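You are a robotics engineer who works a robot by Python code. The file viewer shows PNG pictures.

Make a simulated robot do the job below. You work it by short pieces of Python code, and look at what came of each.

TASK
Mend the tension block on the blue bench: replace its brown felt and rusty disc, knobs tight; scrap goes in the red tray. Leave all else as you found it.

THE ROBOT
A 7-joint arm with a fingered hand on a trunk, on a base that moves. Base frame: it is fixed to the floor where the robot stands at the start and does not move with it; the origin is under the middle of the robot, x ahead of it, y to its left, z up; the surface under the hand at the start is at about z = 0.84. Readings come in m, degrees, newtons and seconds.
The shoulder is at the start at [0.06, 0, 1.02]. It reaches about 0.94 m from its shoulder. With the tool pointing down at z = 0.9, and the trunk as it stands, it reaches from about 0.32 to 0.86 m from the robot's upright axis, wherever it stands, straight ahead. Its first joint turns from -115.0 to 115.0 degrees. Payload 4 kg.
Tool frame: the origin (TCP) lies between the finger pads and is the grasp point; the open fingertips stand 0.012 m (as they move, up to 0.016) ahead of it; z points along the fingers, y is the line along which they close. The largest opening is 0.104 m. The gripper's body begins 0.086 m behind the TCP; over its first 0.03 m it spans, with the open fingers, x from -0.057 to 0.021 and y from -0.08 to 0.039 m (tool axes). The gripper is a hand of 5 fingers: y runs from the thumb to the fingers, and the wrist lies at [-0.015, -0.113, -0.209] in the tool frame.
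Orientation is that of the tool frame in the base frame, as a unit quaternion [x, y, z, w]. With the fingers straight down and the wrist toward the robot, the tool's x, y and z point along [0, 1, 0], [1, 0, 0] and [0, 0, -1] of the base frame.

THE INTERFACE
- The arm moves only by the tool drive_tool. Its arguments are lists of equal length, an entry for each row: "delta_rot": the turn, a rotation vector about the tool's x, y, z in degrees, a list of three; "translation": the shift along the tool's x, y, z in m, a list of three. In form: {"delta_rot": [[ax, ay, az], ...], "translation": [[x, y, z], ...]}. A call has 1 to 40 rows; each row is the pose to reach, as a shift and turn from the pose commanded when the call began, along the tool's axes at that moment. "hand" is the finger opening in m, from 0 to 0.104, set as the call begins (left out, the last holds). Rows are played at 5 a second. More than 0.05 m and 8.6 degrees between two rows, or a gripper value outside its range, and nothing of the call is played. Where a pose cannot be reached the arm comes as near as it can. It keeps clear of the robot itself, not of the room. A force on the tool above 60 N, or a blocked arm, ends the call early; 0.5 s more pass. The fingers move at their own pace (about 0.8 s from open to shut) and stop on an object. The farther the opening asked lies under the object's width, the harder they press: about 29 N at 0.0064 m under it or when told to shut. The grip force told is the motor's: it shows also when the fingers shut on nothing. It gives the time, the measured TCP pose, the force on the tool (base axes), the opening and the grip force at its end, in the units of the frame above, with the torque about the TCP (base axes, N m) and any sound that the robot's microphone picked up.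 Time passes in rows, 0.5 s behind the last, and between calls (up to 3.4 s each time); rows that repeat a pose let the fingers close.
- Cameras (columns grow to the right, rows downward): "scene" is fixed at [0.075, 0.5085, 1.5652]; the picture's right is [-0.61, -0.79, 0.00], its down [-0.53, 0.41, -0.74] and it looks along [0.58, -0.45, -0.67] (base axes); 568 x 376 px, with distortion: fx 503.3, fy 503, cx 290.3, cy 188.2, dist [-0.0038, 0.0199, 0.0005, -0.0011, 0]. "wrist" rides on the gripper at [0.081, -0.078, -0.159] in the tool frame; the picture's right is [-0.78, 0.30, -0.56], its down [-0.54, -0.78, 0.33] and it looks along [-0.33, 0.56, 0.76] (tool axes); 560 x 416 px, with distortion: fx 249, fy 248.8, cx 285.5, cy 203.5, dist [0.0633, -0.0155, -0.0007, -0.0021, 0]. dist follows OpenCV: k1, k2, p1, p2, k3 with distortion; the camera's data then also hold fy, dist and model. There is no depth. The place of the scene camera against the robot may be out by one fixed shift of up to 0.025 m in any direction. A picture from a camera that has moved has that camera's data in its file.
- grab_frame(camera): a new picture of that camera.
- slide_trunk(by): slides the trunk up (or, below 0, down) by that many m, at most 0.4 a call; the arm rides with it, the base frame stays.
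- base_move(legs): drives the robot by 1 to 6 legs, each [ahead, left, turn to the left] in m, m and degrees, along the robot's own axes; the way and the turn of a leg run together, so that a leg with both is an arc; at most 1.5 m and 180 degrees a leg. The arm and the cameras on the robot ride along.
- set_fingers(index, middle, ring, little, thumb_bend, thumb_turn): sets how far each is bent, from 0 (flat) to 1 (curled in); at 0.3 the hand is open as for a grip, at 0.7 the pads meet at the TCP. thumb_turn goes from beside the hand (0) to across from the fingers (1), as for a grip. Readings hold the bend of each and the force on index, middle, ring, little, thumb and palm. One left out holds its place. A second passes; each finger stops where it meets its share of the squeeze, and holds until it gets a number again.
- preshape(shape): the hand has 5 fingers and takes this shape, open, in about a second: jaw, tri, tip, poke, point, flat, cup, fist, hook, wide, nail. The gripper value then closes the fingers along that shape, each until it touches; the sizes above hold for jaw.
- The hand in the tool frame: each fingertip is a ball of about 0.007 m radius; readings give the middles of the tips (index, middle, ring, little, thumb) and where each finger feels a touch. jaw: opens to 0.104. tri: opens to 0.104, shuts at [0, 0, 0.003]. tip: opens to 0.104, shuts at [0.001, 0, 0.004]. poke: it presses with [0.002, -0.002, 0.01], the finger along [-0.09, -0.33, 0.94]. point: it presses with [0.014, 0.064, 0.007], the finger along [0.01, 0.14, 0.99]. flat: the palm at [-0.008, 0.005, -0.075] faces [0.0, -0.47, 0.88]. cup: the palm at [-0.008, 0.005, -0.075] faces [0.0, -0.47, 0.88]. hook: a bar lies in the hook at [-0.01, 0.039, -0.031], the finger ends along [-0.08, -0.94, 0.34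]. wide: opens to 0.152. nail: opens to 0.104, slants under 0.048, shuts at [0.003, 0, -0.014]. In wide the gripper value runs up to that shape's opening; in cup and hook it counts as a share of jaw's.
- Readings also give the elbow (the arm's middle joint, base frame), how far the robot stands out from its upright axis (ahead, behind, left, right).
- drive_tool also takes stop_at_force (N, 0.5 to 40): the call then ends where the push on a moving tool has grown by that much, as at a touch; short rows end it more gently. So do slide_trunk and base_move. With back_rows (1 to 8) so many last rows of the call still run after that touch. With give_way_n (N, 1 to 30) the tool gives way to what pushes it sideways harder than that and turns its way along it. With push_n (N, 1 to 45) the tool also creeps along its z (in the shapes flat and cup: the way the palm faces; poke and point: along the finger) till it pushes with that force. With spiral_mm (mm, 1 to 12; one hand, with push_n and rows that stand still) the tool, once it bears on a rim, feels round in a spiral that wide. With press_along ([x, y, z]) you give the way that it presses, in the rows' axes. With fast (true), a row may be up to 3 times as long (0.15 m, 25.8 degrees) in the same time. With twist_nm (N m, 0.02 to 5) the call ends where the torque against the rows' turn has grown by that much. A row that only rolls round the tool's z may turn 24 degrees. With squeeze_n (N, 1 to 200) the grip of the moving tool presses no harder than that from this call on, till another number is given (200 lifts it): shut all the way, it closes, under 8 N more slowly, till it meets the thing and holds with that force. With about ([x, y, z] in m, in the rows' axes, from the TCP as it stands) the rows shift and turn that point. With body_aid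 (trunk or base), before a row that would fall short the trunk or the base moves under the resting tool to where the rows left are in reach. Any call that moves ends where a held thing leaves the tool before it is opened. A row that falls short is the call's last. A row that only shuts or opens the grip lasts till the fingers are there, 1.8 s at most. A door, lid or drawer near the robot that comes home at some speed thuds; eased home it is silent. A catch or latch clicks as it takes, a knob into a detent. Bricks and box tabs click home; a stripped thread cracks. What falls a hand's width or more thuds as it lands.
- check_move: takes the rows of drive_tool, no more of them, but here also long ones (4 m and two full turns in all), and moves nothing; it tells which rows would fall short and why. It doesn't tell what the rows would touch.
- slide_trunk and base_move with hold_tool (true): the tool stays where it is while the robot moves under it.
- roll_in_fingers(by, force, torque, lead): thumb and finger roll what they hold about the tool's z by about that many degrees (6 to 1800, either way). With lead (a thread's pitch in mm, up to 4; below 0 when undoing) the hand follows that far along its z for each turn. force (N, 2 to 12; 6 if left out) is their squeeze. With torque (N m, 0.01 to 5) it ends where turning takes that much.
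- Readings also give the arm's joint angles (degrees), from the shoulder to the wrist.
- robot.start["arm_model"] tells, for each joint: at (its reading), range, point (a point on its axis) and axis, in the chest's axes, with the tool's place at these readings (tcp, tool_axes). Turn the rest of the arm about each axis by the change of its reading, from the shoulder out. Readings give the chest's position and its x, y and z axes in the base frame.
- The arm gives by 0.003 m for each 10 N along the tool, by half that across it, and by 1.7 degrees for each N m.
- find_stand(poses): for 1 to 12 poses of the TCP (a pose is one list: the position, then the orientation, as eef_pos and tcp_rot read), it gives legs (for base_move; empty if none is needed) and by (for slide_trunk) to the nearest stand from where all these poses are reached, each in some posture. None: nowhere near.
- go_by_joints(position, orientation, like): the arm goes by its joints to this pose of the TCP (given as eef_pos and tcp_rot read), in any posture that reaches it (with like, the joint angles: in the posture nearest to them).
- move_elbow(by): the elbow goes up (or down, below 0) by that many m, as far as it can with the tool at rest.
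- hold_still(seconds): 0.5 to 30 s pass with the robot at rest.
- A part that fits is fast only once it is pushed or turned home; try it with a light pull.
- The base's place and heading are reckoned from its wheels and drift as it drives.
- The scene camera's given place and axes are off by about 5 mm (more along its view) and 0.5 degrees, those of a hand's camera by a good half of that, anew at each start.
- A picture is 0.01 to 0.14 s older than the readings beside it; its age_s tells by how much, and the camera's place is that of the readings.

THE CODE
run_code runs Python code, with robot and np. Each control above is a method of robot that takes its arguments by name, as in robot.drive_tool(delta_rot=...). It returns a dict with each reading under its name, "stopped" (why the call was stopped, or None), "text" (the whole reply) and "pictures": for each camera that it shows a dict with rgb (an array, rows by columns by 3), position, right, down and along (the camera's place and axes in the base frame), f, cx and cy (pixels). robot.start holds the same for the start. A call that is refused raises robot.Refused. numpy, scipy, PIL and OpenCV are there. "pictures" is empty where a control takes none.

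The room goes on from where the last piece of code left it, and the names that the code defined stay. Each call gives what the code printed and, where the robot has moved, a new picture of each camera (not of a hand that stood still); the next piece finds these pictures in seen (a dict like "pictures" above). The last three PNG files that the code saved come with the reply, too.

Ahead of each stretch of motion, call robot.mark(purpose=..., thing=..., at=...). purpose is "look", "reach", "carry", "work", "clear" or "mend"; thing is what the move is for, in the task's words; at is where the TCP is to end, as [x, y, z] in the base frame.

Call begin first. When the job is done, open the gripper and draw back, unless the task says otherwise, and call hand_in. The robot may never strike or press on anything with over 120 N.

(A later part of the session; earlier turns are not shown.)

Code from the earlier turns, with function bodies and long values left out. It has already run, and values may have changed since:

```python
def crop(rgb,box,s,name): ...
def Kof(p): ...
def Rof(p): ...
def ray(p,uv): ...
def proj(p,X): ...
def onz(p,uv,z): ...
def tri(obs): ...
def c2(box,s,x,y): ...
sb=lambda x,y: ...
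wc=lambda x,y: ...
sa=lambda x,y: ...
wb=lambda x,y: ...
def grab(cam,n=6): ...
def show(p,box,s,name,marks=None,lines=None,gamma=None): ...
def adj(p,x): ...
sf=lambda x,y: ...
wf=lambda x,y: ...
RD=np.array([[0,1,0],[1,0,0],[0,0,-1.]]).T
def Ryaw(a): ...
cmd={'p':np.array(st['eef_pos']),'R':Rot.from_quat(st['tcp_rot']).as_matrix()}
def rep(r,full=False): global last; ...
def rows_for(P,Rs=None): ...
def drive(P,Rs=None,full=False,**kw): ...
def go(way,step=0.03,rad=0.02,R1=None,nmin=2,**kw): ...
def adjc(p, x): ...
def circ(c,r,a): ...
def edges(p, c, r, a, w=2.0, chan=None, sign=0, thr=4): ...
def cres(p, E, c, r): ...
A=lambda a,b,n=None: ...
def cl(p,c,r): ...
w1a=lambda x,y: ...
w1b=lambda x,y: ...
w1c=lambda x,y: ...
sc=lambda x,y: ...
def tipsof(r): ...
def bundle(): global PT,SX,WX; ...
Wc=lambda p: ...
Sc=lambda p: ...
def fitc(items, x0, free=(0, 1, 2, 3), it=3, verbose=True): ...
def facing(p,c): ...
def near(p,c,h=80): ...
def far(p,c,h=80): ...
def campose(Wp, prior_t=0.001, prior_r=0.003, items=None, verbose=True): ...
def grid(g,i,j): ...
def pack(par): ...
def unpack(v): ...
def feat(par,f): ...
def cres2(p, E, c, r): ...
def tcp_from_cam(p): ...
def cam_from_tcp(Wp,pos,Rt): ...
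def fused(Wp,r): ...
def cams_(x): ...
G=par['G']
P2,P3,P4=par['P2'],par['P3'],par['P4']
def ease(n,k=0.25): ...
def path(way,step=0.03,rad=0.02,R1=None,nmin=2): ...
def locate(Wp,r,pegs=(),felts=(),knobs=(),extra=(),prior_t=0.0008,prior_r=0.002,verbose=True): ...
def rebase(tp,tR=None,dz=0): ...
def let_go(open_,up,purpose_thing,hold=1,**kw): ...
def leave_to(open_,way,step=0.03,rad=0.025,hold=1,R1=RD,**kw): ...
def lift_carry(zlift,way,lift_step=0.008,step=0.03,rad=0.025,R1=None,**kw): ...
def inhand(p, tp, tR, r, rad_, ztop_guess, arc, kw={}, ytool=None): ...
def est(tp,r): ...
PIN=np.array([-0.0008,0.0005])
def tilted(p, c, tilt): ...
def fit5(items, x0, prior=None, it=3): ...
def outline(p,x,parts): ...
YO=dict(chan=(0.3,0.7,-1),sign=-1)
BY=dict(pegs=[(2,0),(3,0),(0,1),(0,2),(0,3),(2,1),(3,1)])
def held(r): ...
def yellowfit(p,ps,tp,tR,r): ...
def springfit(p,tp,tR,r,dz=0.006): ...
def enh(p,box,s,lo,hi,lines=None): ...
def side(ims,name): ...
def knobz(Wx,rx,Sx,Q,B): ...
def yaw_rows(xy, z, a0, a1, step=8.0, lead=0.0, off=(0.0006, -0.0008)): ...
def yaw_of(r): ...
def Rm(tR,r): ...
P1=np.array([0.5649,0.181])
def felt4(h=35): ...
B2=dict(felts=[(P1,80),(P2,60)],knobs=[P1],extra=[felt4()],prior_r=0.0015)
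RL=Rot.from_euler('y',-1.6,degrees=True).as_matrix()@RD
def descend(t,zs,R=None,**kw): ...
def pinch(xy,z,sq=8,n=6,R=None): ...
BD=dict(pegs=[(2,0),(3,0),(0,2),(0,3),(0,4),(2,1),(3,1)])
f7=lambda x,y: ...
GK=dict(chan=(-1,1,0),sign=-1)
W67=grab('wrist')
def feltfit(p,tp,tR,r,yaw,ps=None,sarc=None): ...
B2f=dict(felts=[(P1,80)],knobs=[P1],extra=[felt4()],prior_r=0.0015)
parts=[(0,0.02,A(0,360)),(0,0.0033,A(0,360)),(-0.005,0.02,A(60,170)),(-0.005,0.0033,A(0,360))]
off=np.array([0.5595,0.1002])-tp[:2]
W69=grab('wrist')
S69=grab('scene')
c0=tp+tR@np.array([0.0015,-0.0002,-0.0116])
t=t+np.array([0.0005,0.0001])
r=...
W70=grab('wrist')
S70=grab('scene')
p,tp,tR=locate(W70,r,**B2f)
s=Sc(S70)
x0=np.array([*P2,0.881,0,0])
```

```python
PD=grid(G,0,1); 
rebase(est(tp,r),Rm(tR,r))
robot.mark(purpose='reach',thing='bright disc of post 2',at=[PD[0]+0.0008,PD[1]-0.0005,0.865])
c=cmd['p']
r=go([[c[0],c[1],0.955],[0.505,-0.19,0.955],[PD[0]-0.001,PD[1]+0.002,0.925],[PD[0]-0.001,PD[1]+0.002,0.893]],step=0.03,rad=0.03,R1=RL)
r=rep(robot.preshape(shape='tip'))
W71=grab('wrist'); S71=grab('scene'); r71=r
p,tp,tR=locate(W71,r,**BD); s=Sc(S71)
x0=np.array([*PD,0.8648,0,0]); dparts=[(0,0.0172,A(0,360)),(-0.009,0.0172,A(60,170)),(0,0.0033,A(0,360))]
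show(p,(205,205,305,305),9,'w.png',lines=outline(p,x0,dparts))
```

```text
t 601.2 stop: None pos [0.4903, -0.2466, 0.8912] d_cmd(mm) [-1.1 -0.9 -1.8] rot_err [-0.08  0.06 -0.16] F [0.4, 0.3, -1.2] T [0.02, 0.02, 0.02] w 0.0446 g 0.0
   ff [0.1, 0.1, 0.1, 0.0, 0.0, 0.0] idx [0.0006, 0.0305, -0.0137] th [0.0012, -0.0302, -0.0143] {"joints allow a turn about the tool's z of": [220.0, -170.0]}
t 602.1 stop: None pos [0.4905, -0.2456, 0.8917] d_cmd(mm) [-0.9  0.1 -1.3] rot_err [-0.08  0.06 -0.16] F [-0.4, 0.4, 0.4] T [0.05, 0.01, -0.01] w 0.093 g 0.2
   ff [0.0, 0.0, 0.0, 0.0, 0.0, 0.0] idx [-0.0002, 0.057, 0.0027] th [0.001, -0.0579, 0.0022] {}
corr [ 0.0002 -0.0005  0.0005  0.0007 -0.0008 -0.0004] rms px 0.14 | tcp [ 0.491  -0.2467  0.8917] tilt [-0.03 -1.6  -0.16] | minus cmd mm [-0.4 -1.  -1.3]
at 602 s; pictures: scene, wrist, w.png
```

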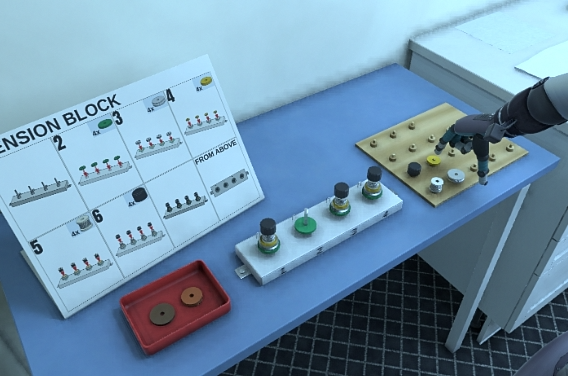

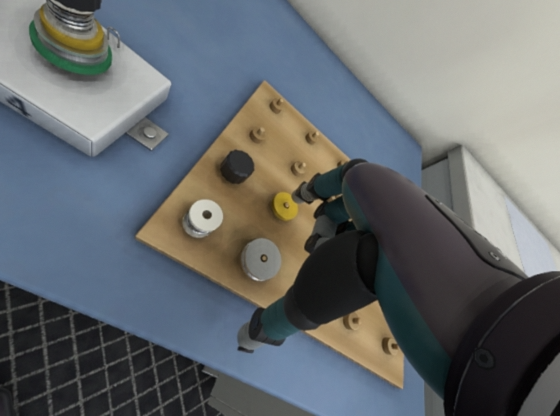

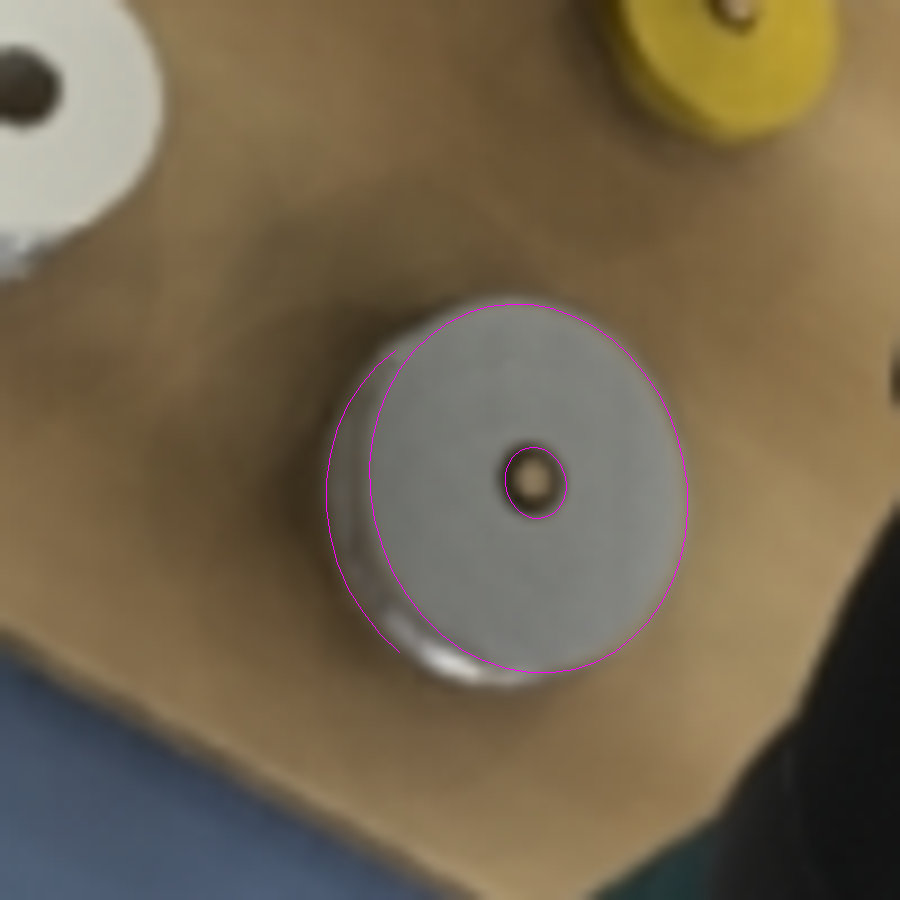

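```python
rebase(est(tp,r),Rm(tR,r))
t=PD-np.array(PIN); print(t,PIN)
r=descend(t,[0.889,0.884,0.877,0.871,0.867,0.8647],hand=0.048)
W72=grab('wrist'); p,tp,tR=locate(W72,r,**BD)
e=est(tp,r); print('err mm',(e-np.array([*t,0.8647]))*1e3)
if np.linalg.norm(e[:2]-t)<0.002 and abs(e[2]-0.8647)<0.0015:
    rebase(e,Rm(tR,r))
    r=pinch(t,0.8647,sq=8,n=5)
    print(held(r))
W73=grab('wrist'); r73=r; p,tp,tR=locate(W73,r,**BD)
show(p,(215,205,315,305),9,'w.png',lines=outline(p,x0,dparts))
```

```text
[ 0.4932 -0.2482] [-0.0008  0.0005]
t 604.0 stop: None pos [0.4922, -0.2471, 0.8646] d_cmd(mm) [-1.   1.1 -0.1] rot_err [-0.08  0.06 -0.16] F [-0.1, -0.6, 0.0] T [-0.03, -0.01, -0.05] w 0.0472 g 0.1
   ff [0.1, 0.0, 0.0, 0.1, 0.1, 0.0] idx [0.0, 0.0312, 0.0042] th [-0.0008, -0.0318, 0.0026] {"joints allow a turn about the tool's z of": [230.0, -170.0]}
corr [ 0.0008 -0.0007 -0.0001  0.0003 -0.0005 -0.0017] rms px 0.15 | tcp [ 0.4932 -0.2478  0.8642] tilt [-0.05 -1.56 -0.23] | minus cmd mm [-0.   0.4 -0.5]
err mm [-0.0028  0.3862 -0.3288]
t 605.6 stop: None pos [0.4923, -0.2472, 0.865] d_cmd(mm) [-0.9  1.   0.3] rot_err [ 0.49 -0.18  0.01] F [2.5, 0.4, -0.2] T [-0.02, -0.03, 0.0] w 0.0284 g 7.7
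   ff [9.2, 0.1, 0.0, 0.0, 7.6, 0.0] idx [0.0001, 0.0197, 0.004] th [-0.0004, -0.023, 0.0031] {'mean force': [1.01, 0.15, 0.1], 'touch': [[0.0005, 0.0152, 0.0047], None, None, None, [-0.0002, -0.0171, 0.0029]], "joints allow a turn about the tool's z of": [230.0, -170.0]}
True
corr [ 0.0007 -0.0004 -0.0005  0.0012 -0.0004 -0.0012] rms px 0.15 | tcp [ 0.493  -0.2482  0.8647] tilt [ 0.51 -1.82 -0.1 ] | minus cmd mm [-0.2  0.  -0. ]
at 606 s; pictures: scene, wrist, w.png
```

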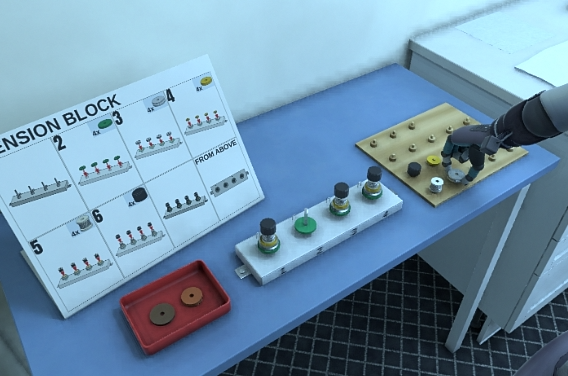

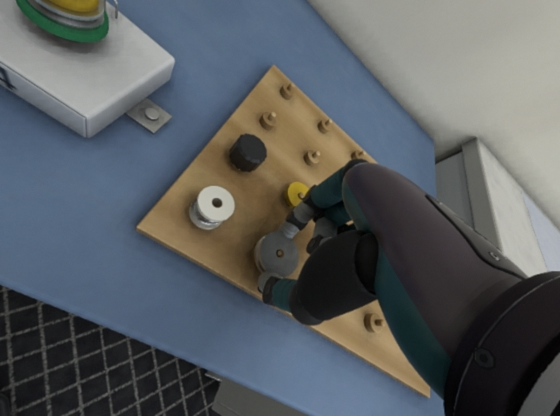

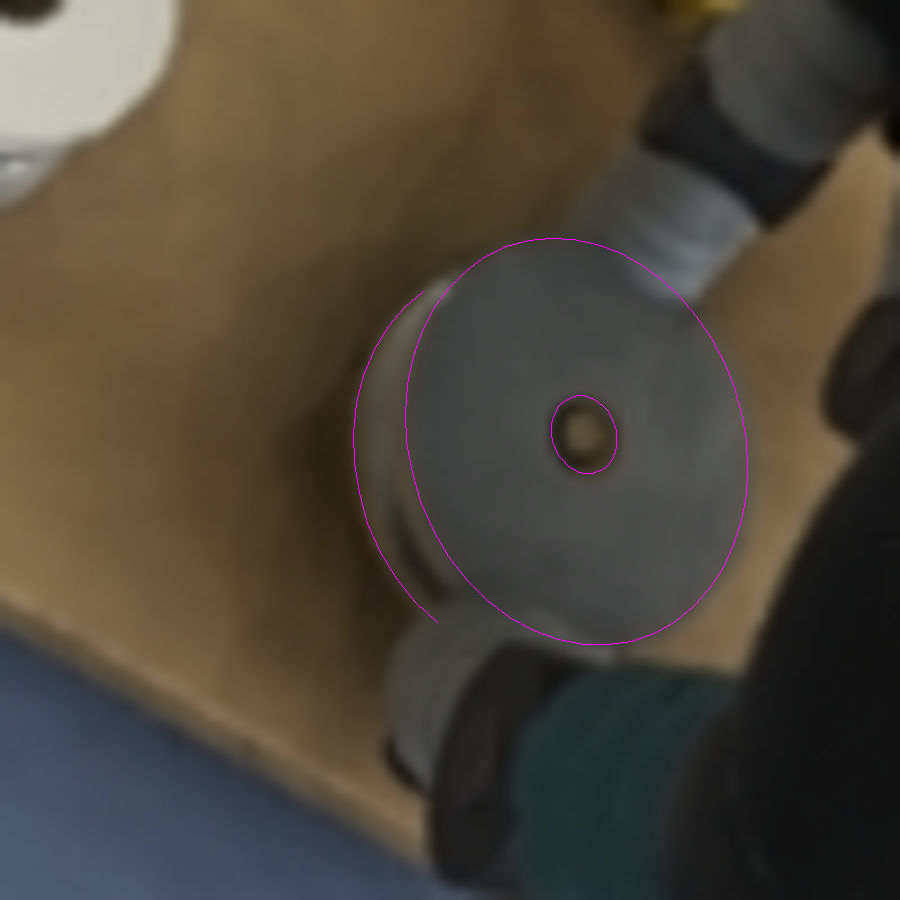

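```python
print('disc in tool', tR.T@(np.array([*PD,0.8648])-tp))
robot.mark(purpose='carry',thing='bright disc of post 2',at=[P2[0]+0.0008,P2[1]-0.0005,0.892])
c=cmd['p']; a=P2-PIN+np.array([0.0015,-0.001])
r=lift_carry(0.88,[[c[0],c[1],0.915],[0.505,-0.19,0.962],[*a,0.962],[*a,0.939]],lift_step=0.007,step=0.03,rad=0.03,R1=RL)
W74=grab('wrist'); S74=grab('scene'); r74=r
p,tp,tR=locate(W74,r,**B2); s=Sc(S74)
print(held(r))
dt=Wc(W73)
inhand(p,tp,tR,r,0.0033,tp[2],A(0,360),dict(w=2))
c0=np.array([*(tp[:2]+PIN),tp[2]]); x0=np.array([*c0,0,0])
show(p,(215,205,315,305),9,'w.png',lines=outline(p,x0,dparts))
show(s,(282,180,332,230),16,'s.png',lines=outline(s,x0,dparts))
```

```text
disc in tool [ 0.0005 -0.0006 -0.0001]
t 611.3 stop: None pos [0.5617, 0.1004, 0.942] d_cmd(mm) [-1.4  1.   3. ] rot_err [ 0.33 -0.18 -0.16] F [0.7, -0.3, 0.3] T [-0.01, -0.03, -0.02] w 0.0258 g 8.5
   ff [7.5, 0.1, 0.1, 0.0, 7.8, 0.0] idx [-0.0002, 0.0191, 0.0042] th [0.0007, -0.0223, 0.0033] {'touch': [[-0.0003, 0.0154, 0.0042], None, None, None, [0.0019, -0.0179, 0.003]], "joints allow a turn about the tool's z of": [170.0, -200.0]}
corr [-0.0004  0.0006 -0.0003  0.0006  0.0005 -0.0005] rms px 0.28 | tcp [0.5613 0.1018 0.9412] tilt [ 0.38 -1.73 -0.16] | minus cmd mm [-1.8  2.3  2.2]
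True
touch mid [ 0.0008 -0.0012  0.0036] tips mid [ 0.0003 -0.0016  0.0037]
   tool [-0.0008 -0.0002  0.002 ] base [0.5611 0.101  0.9392]
   tool [-0.0003 -0.0007  0.001 ] base [0.5606 0.1015 0.9402]
   tool [ 0.0003 -0.0012 -0.    ] base [0.5601 0.1021 0.9412]
   tool [ 0.0008 -0.0017 -0.001 ] base [0.5596 0.1026 0.9422]
   tool [ 0.0013 -0.0022 -0.0021] base [0.5591 0.1031 0.9432]
at 611 s; pictures: scene, wrist, w.png, s.png
```

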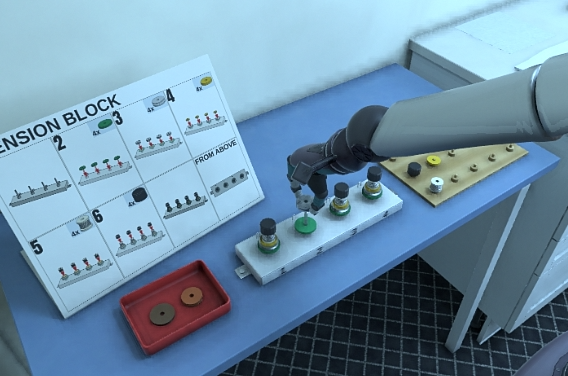

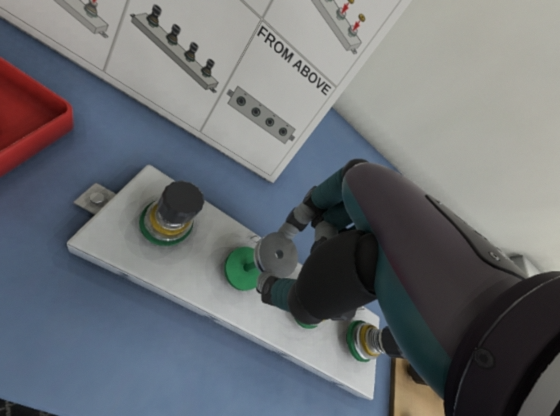

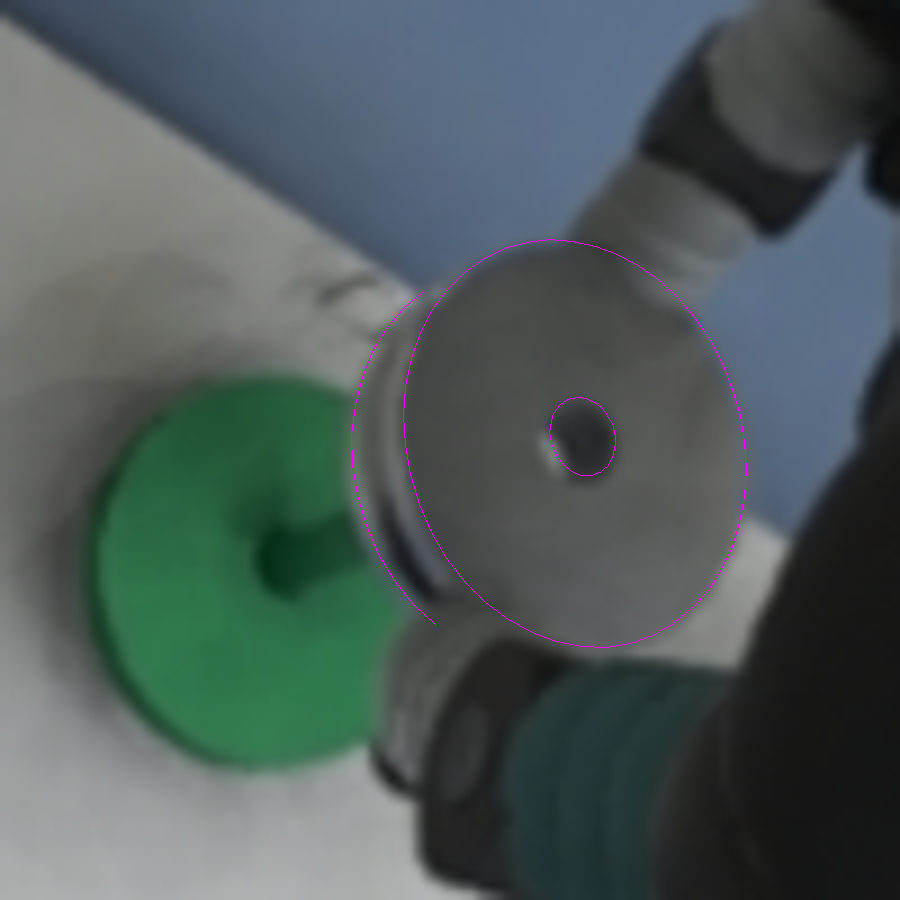

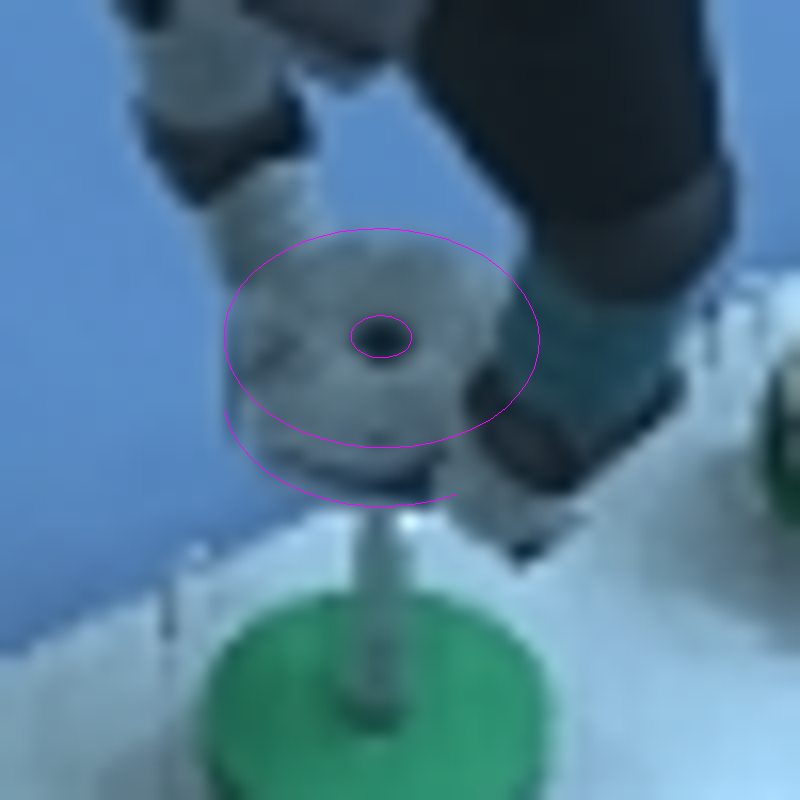

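```python
off=np.array([0.5603,0.1020])-tp[:2]
rebase(est(tp,r),Rm(tR,r))
t=P2-off; print(t)
r=descend(t,[0.938,0.934,0.9315,0.9295,0.9275,0.925,0.921,0.916,0.911,0.906,0.901,0.897,0.8945,0.8925],stop_at_force=4)
W75=grab('wrist'); S75=grab('scene'); r75=r
p,tp,tR=locate(W75,r,felts=[(P1,80)],knobs=[P1],extra=[felt4()],prior_r=0.0015); s=Sc(S75)
x0=np.array([*P2,tp[2],0,0])
show(p,(215,205,315,305),9,'w.png',lines=outline(p,x0,dparts))
show(s,(280,195,340,250),14,'s.png',lines=outline(s,x0,dparts[:2]))
```

```text
[0.5618 0.1007]
t 615.0 stop: None pos [0.5633, 0.0999, 0.8913] d_cmd(mm) [ 1.5 -0.8 -1.2] rot_err [-0.25  0.22  0.48] F [0.2, 0.0, -0.2] T [-0.04, 0.01, -0.04] w 0.028 g 8.0
   ff [8.4, 0.0, 0.1, 0.0, 8.4, 0.0] idx [-0.0002, 0.0191, 0.0042] th [-0.0006, -0.0228, 0.0025] {'touch': [[-0.0002, 0.0158, 0.0034], None, None, None, [-0.0021, -0.0178, 0.0023]], "joints allow a turn about the tool's z of": [180.0, -210.0]}
corr [-0.0006  0.0001 -0.0007  0.0015  0.0007  0.0001] rms px 0.4 | tcp [0.5625 0.1008 0.8905] tilt [-0.05 -1.39  0.44] | minus cmd mm [ 0.7  0.  -2. ]
at 615 s; pictures: scene, wrist, w.png, s.png
```

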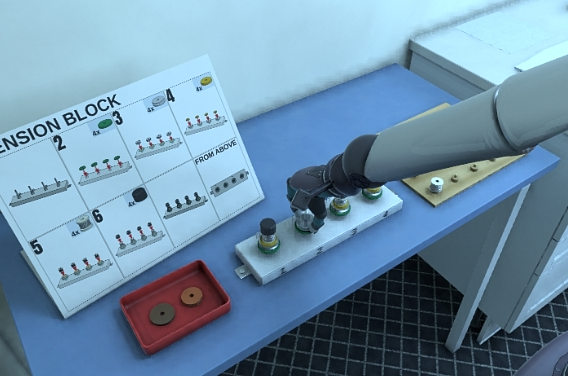

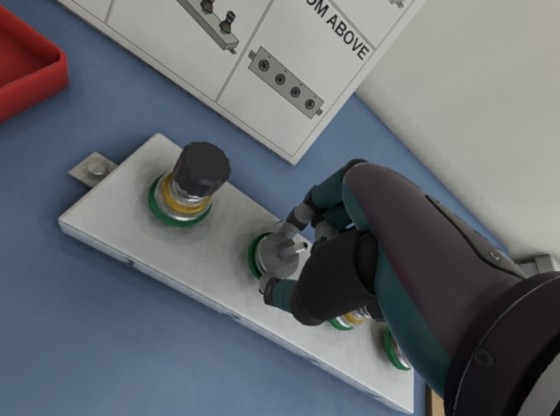

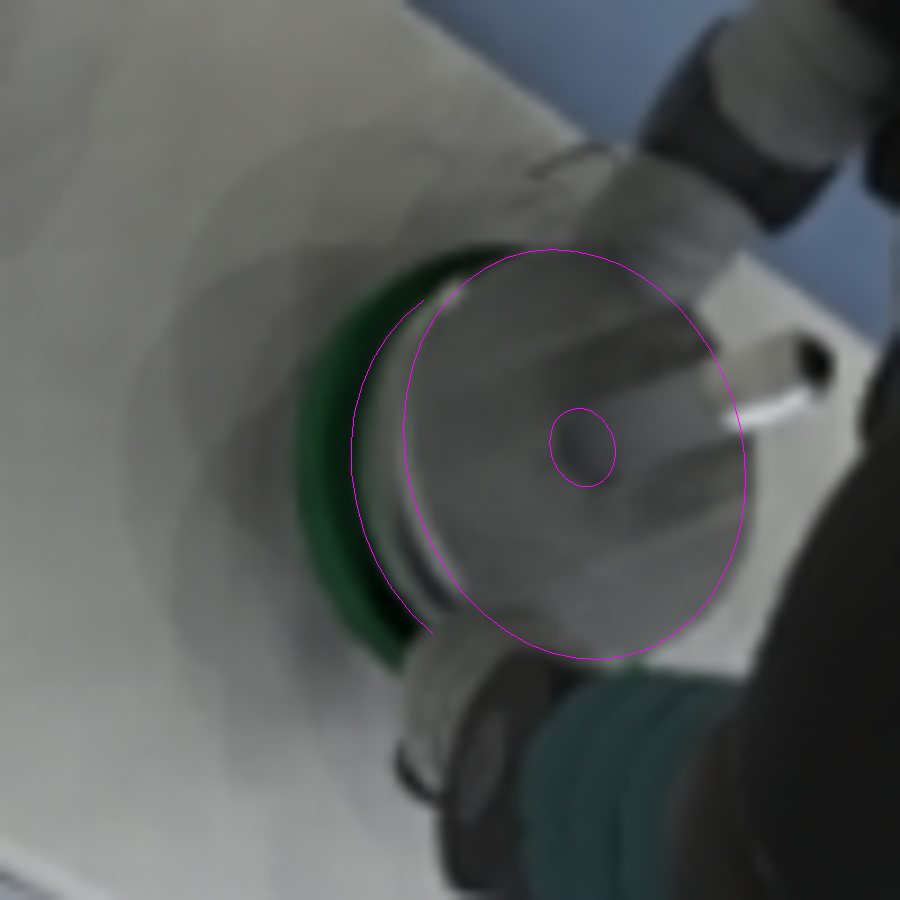

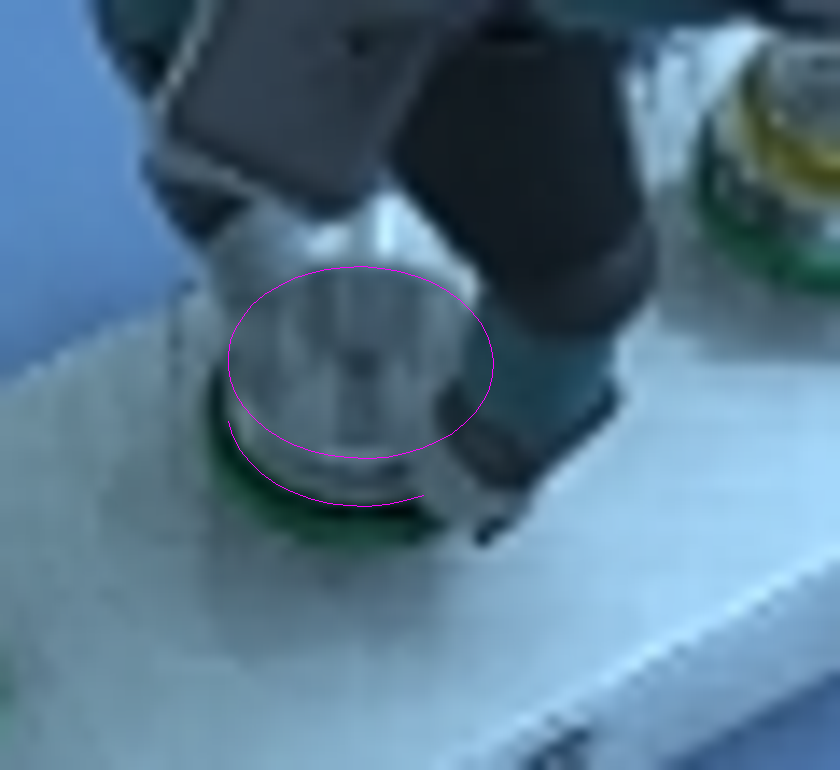

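```python
PY=grid(G,1,1)
rebase(est(tp,r),Rm(tR,r))
c=cmd['p'].copy()
robot.mark(purpose='clear',thing='bright disc of post 2',at=[c[0],c[1],0.93])
r=drive([c+[-0.0005,0,0.0005],c+[-0.0008,0,0.001],c+[-0.001,0,0.005],c+[-0.001,0,0.016],c+[-0.001,0,0.034]],[RL]*5,hand=0.044) if False else None
robot.mark(purpose='reach',thing='yellow washer of post 2',at=[PY[0]+0.0008,PY[1]-0.0005,0.8625])
a=PY-PIN
r=leave_to(0.044,[[c[0]-0.001,c[1],0.962],[a[0],-0.17,0.962],[a[0],a[1]+0.001,0.915],[a[0],a[1]+0.001,0.884]],step=0.03,rad=0.025,hold=2,R1=RL)
W76=grab('wrist'); S76=grab('scene'); r76=r
p,tp,tR=locate(W76,r,**BY); s=Sc(S76)
yparts=[(0,0.0145,A(0,360)),(-0.005,0.0145,A(60,170)),(0,0.0033,A(0,360))]
x0=np.array([*PY,0.8608,0,0])
show(p,(215,205,315,305),9,'w.png',lines=outline(p,x0,yparts))
show(s,(280,195,340,250),14,'s.png',lines=outline(s,np.array([*P2,0.890,0,0]),dparts[:2]))
```

```text
t 621.8 stop: None pos [0.5549, -0.2531, 0.8857] d_cmd(mm) [-0.5 -2.7  1.7] rot_err [ 0.08 -0.26  0.  ] F [0.4, 0.5, 0.0] T [0.03, -0.04, 0.0] w 0.0433 g 0.1
   ff [0.1, 0.1, 0.0, 0.0, 0.0, 0.0] idx [0.0003, 0.0285, 0.004] th [0.0003, -0.0287, 0.0028] {"joints allow a turn about the tool's z of": [200.0, -150.0]}
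corr [-0.     -0.0014 -0.0007  0.0028 -0.0004  0.001 ] rms px 0.2 | tcp [ 0.5542 -0.2535  0.8849] tilt [ 0.26 -1.89  0.06] | minus cmd mm [-1.2 -3.2  0.9]
at 622 s; pictures: scene, wrist, w.png, s.png
```

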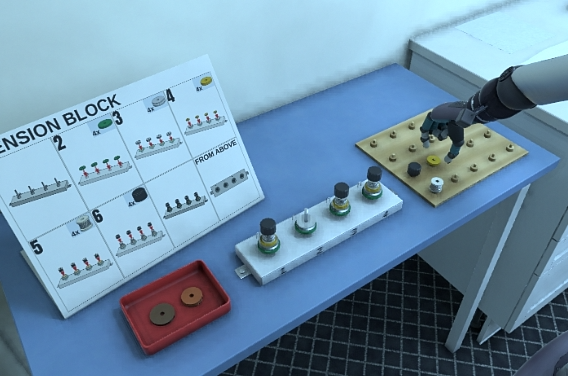

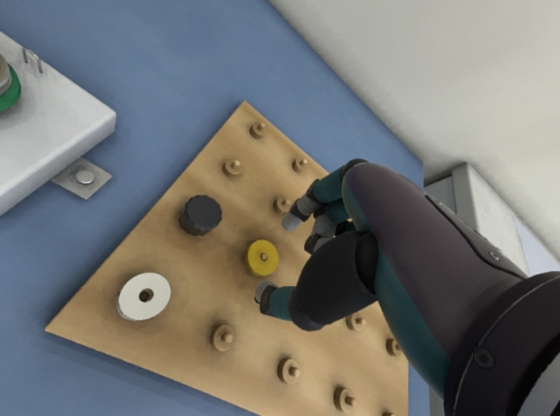

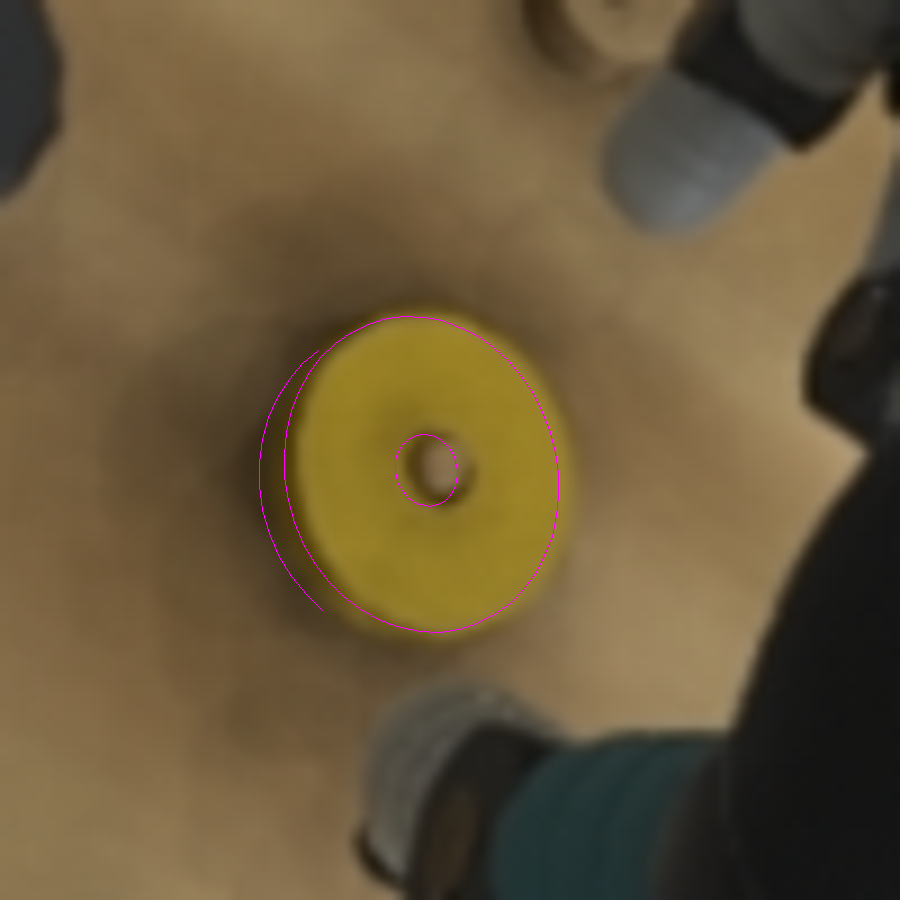

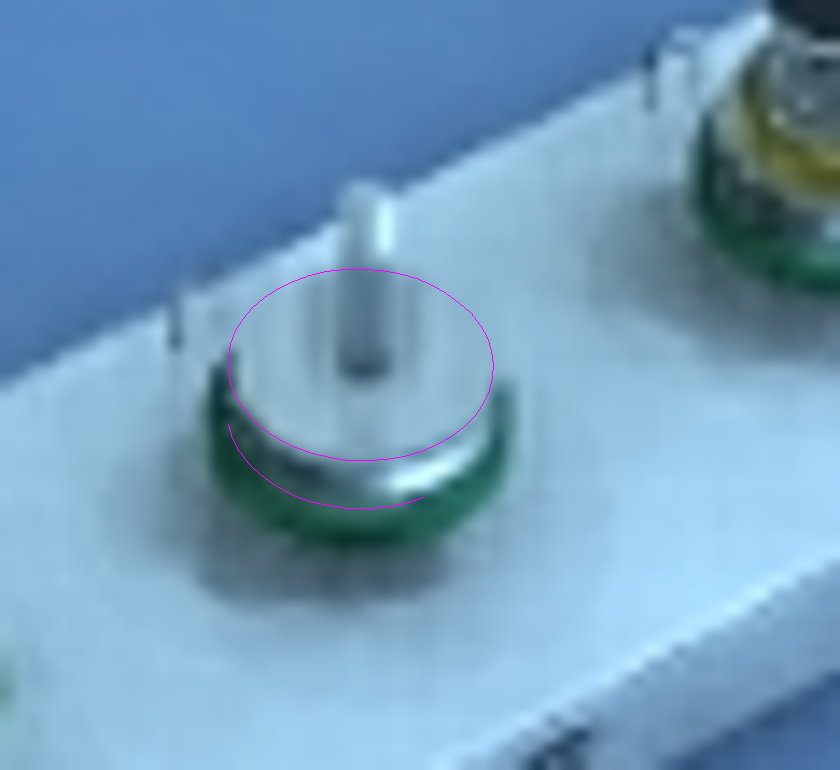

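```python
print(YO)
for z in (0.8608,0.8618):
    x,_=fitc([(p,A(200,440),YO),(p,A(0,360)[:0],{})][:1],[*PY,z,0.0145],free=(0,1))
    x,_=fitc([(p,A(200,440),YO)],[*PY,z,0.0145],free=(0,1,3))
    x,_=fitc([(p,A(0,360),dict(w=2.0,chan=(1,1,-2),sign=1))],[*PY,z,0.0035],free=(0,1,3))
x=fit5([(p,0,0.0145,A(200,440),YO),(p,-0.005,0.0145,A(90,150),YO),(s,0,0.0145,A(215,340),YO),(s,-0.005,0.0145,A(70,150),YO)],[*PY,0.8608,0,0],prior=[0.002,0.002,0.001,0.05,0.05])
print(PY)
show(p,(235,230,295,290),14,'w.png',lines=outline(p,x,yparts),gamma=0.7)
u=proj(s,np.array([[*PY,0.8608]]))[0]; b=(int(u[0])-20,int(u[1])-20,int(u[0])+20,int(u[1])+20)
show(s,b,20,'s.png',lines=outline(s,x,yparts[:2]))
```

```text
{'chan': (0.3, 0.7, -1), 'sign': -1}
[ 0.5554 -0.252   0.8608  0.0145] n [31] rms 0.24
[ 0.5553 -0.2518  0.8608  0.0147] n [31] rms 0.14
[ 0.5555 -0.252   0.8608  0.0035] n [46] rms 0.07
[ 0.5549 -0.2515  0.8618  0.0145] n [31] rms 0.17
[ 0.5548 -0.2514  0.8618  0.0146] n [31] rms 0.13
[ 0.555  -0.2515  0.8618  0.0034] n [46] rms 0.07
centre [ 0.5552 -0.252   0.8623] tilt deg [5.6 2.3] n [31, 3, 16, 11] rms 0.4
[ 0.5546 -0.2509]
at 622 s; pictures: w.png, s.png
```

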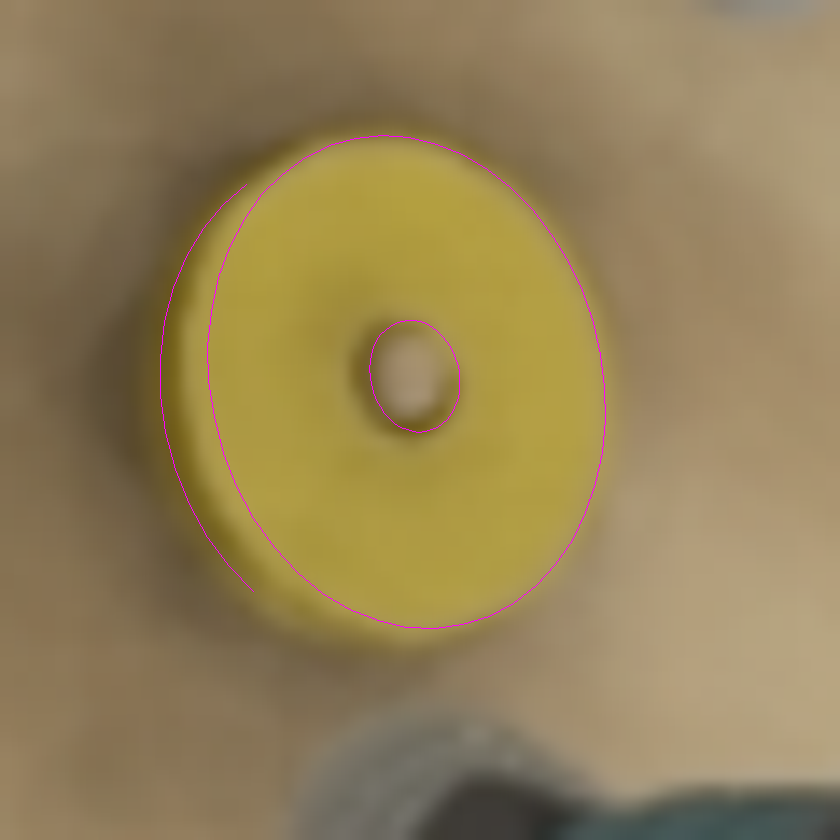

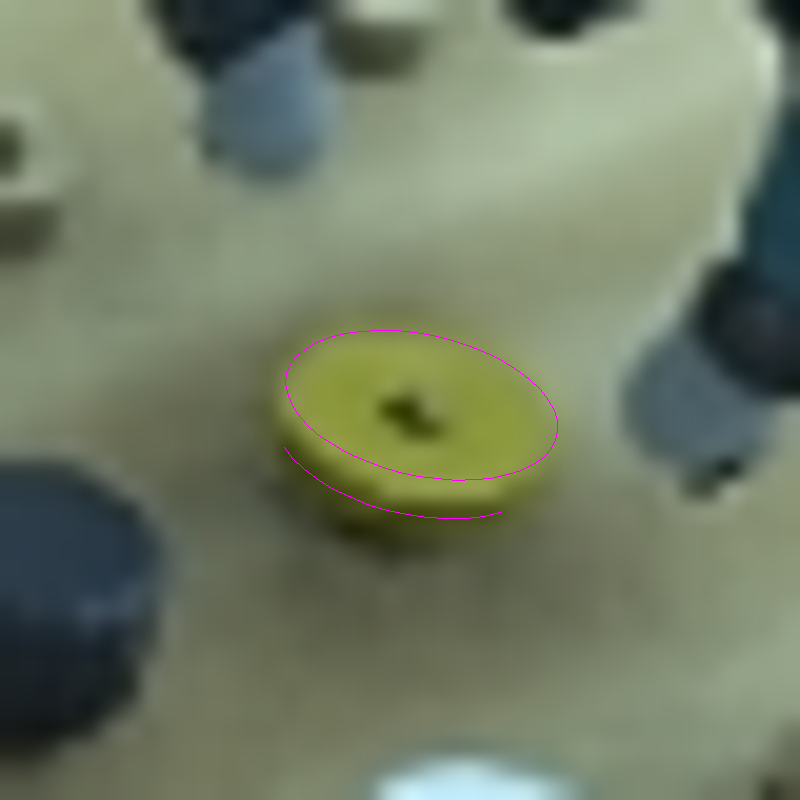

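```python
CY=np.array([0.5552,-0.2517])
rebase(est(tp,r),Rm(tR,r))
t=CY-PIN; zt=0.8622
r=descend(t,[0.880,0.874,0.868,0.8642,zt])
W77=grab('wrist'); p,tp,tR=locate(W77,r,**BY)
e=est(tp,r); print('err mm',(e-np.array([*t,zt]))*1e3)
x,_=fitc([(p,A(200,440),YO)],[*CY,0.8610,0.0146],free=(0,1))
CY2=0.5*(CY+x[:2]); t=CY2-PIN
if np.linalg.norm(e[:2]-t)<0.002 and abs(e[2]-zt)<0.002:
    rebase(e,Rm(tR,r))
    r=pinch(t,zt,sq=8,n=5)
    print(held(r))
W78=grab('wrist'); S78=grab('scene'); r78=r; p,tp,tR=locate(W78,r,**BY); s=Sc(S78)
x,_=fitc([(p,np.r_[A(205,335),A(25,70)],YO)],[*CY,0.8610,0.0146],free=(0,1))
print('tool',tR.T@(x[:3]-tp))
show(p,(235,215,315,295),11,'w.png',lines=outline(p,np.array([*x[:3],0,0]),yparts),gamma=0.7)
```

```text
t 623.1 stop: None pos [0.5565, -0.2513, 0.8632] d_cmd(mm) [0.5 0.9 1. ] rot_err [-0.24  0.06 -0.  ] F [-0.4, 0.5, -0.7] T [0.01, -0.02, 0.02] w 0.0433 g 0.1
   ff [0.0, 0.0, 0.1, 0.0, 0.0, 0.1] idx [0.0003, 0.0285, 0.004] th [0.0003, -0.0287, 0.0028] {"joints allow a turn about the tool's z of": [210.0, -160.0]}
corr [-0.0001 -0.0011 -0.0006  0.0023 -0.0003  0.0009] rms px 0.24 | tcp [ 0.5569 -0.2518  0.8621] tilt [-0.1  -1.57  0.06] | minus cmd mm [ 0.9  0.4 -0.1]
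err mm [0.8753 0.4085 0.3094]
[ 0.5552 -0.2518  0.861   0.0146] n [31] rms 0.13
t 624.7 stop: None pos [0.5553, -0.2506, 0.8613] d_cmd(mm) [-0.7  1.7 -0.9] rot_err [-0.24  0.06 -0.  ] F [0.0, 1.0, 0.3] T [-0.02, -0.01, 0.02] w 0.0218 g 7.8
   ff [7.7, 0.0, 0.1, 0.0, 7.5, 0.0] idx [-0.0003, 0.0167, 0.0043] th [0.0001, -0.0213, 0.0038] {'mean force': [0.32, 0.03, 0.0], 'touch': [[0.0011, 0.012, 0.0035], None, None, None, [0.0004, -0.0157, 0.0033]], "joints allow a turn about the tool's z of": [210.0, -160.0]}
True
corr [-0.     -0.0018  0.0006  0.0018 -0.0007  0.0006] rms px 0.24 | tcp [ 0.556  -0.2527  0.8617] tilt [-0.13 -1.6   0.08] | minus cmd mm [ 0.  -0.5 -0.5]
[ 0.5547 -0.2516  0.861   0.0146] n [23] rms 0.29
tool [ 0.0011 -0.0013  0.0006]
at 625 s; pictures: scene, wrist, w.png
```

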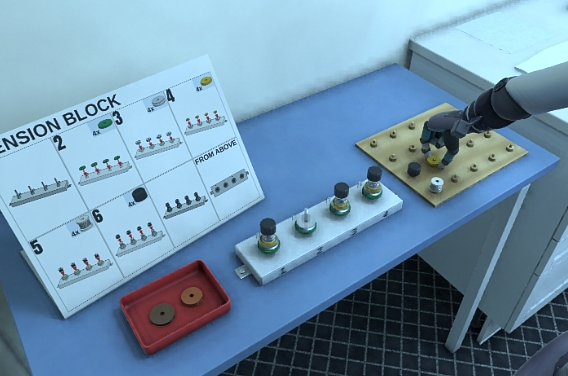

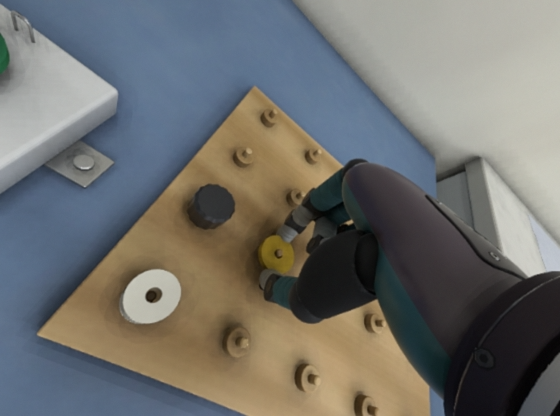

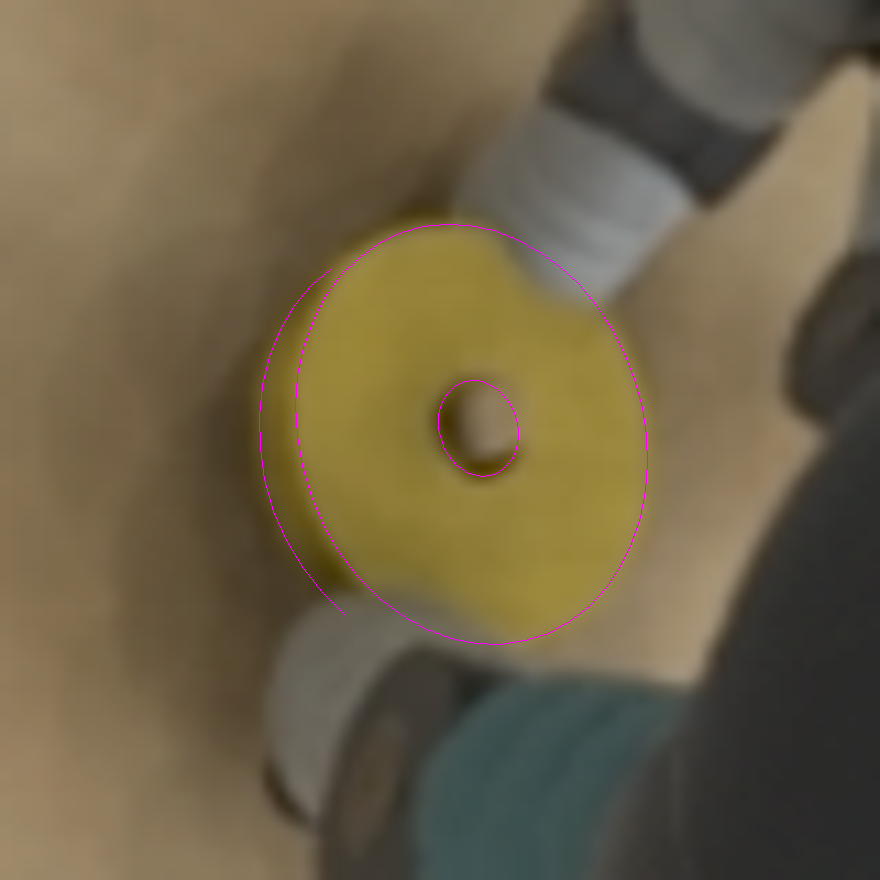

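```python
robot.mark(purpose='carry',thing='yellow washer of post 2',at=[P2[0]+0.001,P2[1]-0.001,0.8975])
c=cmd['p'].copy()
r=drive([c+[0,0,0.002],c+[0,0,0.005]],[RL]*2)
W79=grab('wrist',4); p,tp,tR=locate(W79,r,**BY)
x,_=fitc([(p,np.r_[A(205,335),A(25,70)],YO)],[*CY,tp[2]-0.0006,0.0146],free=(0,1)); q=tR.T@(x[:3]-tp); print('tool',q)
if held(r) and r['width']>0.019 and np.linalg.norm(q[:2]-[0.0011,-0.0013])<0.0015:
    a=P2+np.array([0.0013,-0.001])+np.array([0.0015,-0.002])
    r=lift_carry(0.878,[[c[0],c[1],0.915],[c[0]+0.002,-0.17,0.96],[*a,0.96],[*a,0.935]],lift_step=0.007,step=0.028,rad=0.03,R1=RL)
    W80=grab('wrist'); S80=grab('scene'); r80=r
    p,tp,tR=locate(W80,r,**B2); s=Sc(S80); print(held(r))
    x=yellowfit(p,s,tp,tR,r); print('tool',tR.T@(x[:3]-tp),'vs P2',(x[:2]-P2)*1e3)
    show(p,(235,215,315,295),11,'w.png',lines=outline(p,x,yparts),gamma=0.7)
    show(s,(282,180,332,230),16,'s.png',lines=outline(s,x,yparts))
```

```text
t 625.8 stop: None pos [0.5541, -0.2524, 0.8677] d_cmd(mm) [-1.9 -0.1  0.5] rot_err [-0.08 -0.1  -0.33] F [1.7, 0.4, -0.4] T [-0.01, 0.02, -0.01] w 0.0217 g 8.2
   ff [8.3, 0.0, 0.0, 0.0, 7.1, 0.0] idx [-0.0004, 0.0162, 0.005] th [0.0001, -0.0213, 0.0038] {'touch': [[0.001, 0.0133, 0.0033], None, None, None, [0.0002, -0.0154, 0.0034]], "joints allow a turn about the tool's z of": [210.0, -160.0]}
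corr [ 0.0009 -0.0009 -0.0007  0.0016 -0.0006  0.003 ] rms px 0.21 | tcp [ 0.5555 -0.2525  0.8665] tilt [ 0.08 -1.69 -0.1 ] | minus cmd mm [-0.5 -0.3 -0.7]
[ 0.5543 -0.2512  0.8659  0.0146] n [23] rms 0.32
tool [ 0.0013 -0.0012  0.0006]
t 632.2 stop: None pos [0.5638, 0.0982, 0.9361] d_cmd(mm) [0.2 0.3 1.1] rot_err [-0.07 -0.1  -0.49] F [0.4, -0.4, 0.7] T [0.03, -0.01, -0.01] w 0.0208 g 8.4
   ff [7.3, 0.0, 0.0, 0.0, 7.3, 0.0] idx [-0.0008, 0.0179, 0.005] th [0.0009, -0.0209, 0.0031] {'touch': [[0.0015, 0.0117, 0.0043], None, None, None, [0.0002, -0.0165, 0.0035]], "joints allow a turn about the tool's z of": [170.0, -200.0]}
corr [-0.0001  0.0011 -0.0011  0.0005  0.0003  0.0001] rms px 0.39 | tcp [0.5637 0.0998 0.9348] tilt [-0.01 -1.66 -0.43] | minus cmd mm [ 0.   1.9 -0.2]
True
pinch [0.5618 0.1003 0.9308]
centre [0.5626 0.1009 0.9333] tilt deg [-0.1  1.9] n [17, 6, 9, 11, 11] rms 0.3
tool [ 0.001  -0.0011  0.0015] vs P2 [ 1.767  -0.0756]
at 632 s; pictures: scene, wrist, w.png, s.png
```

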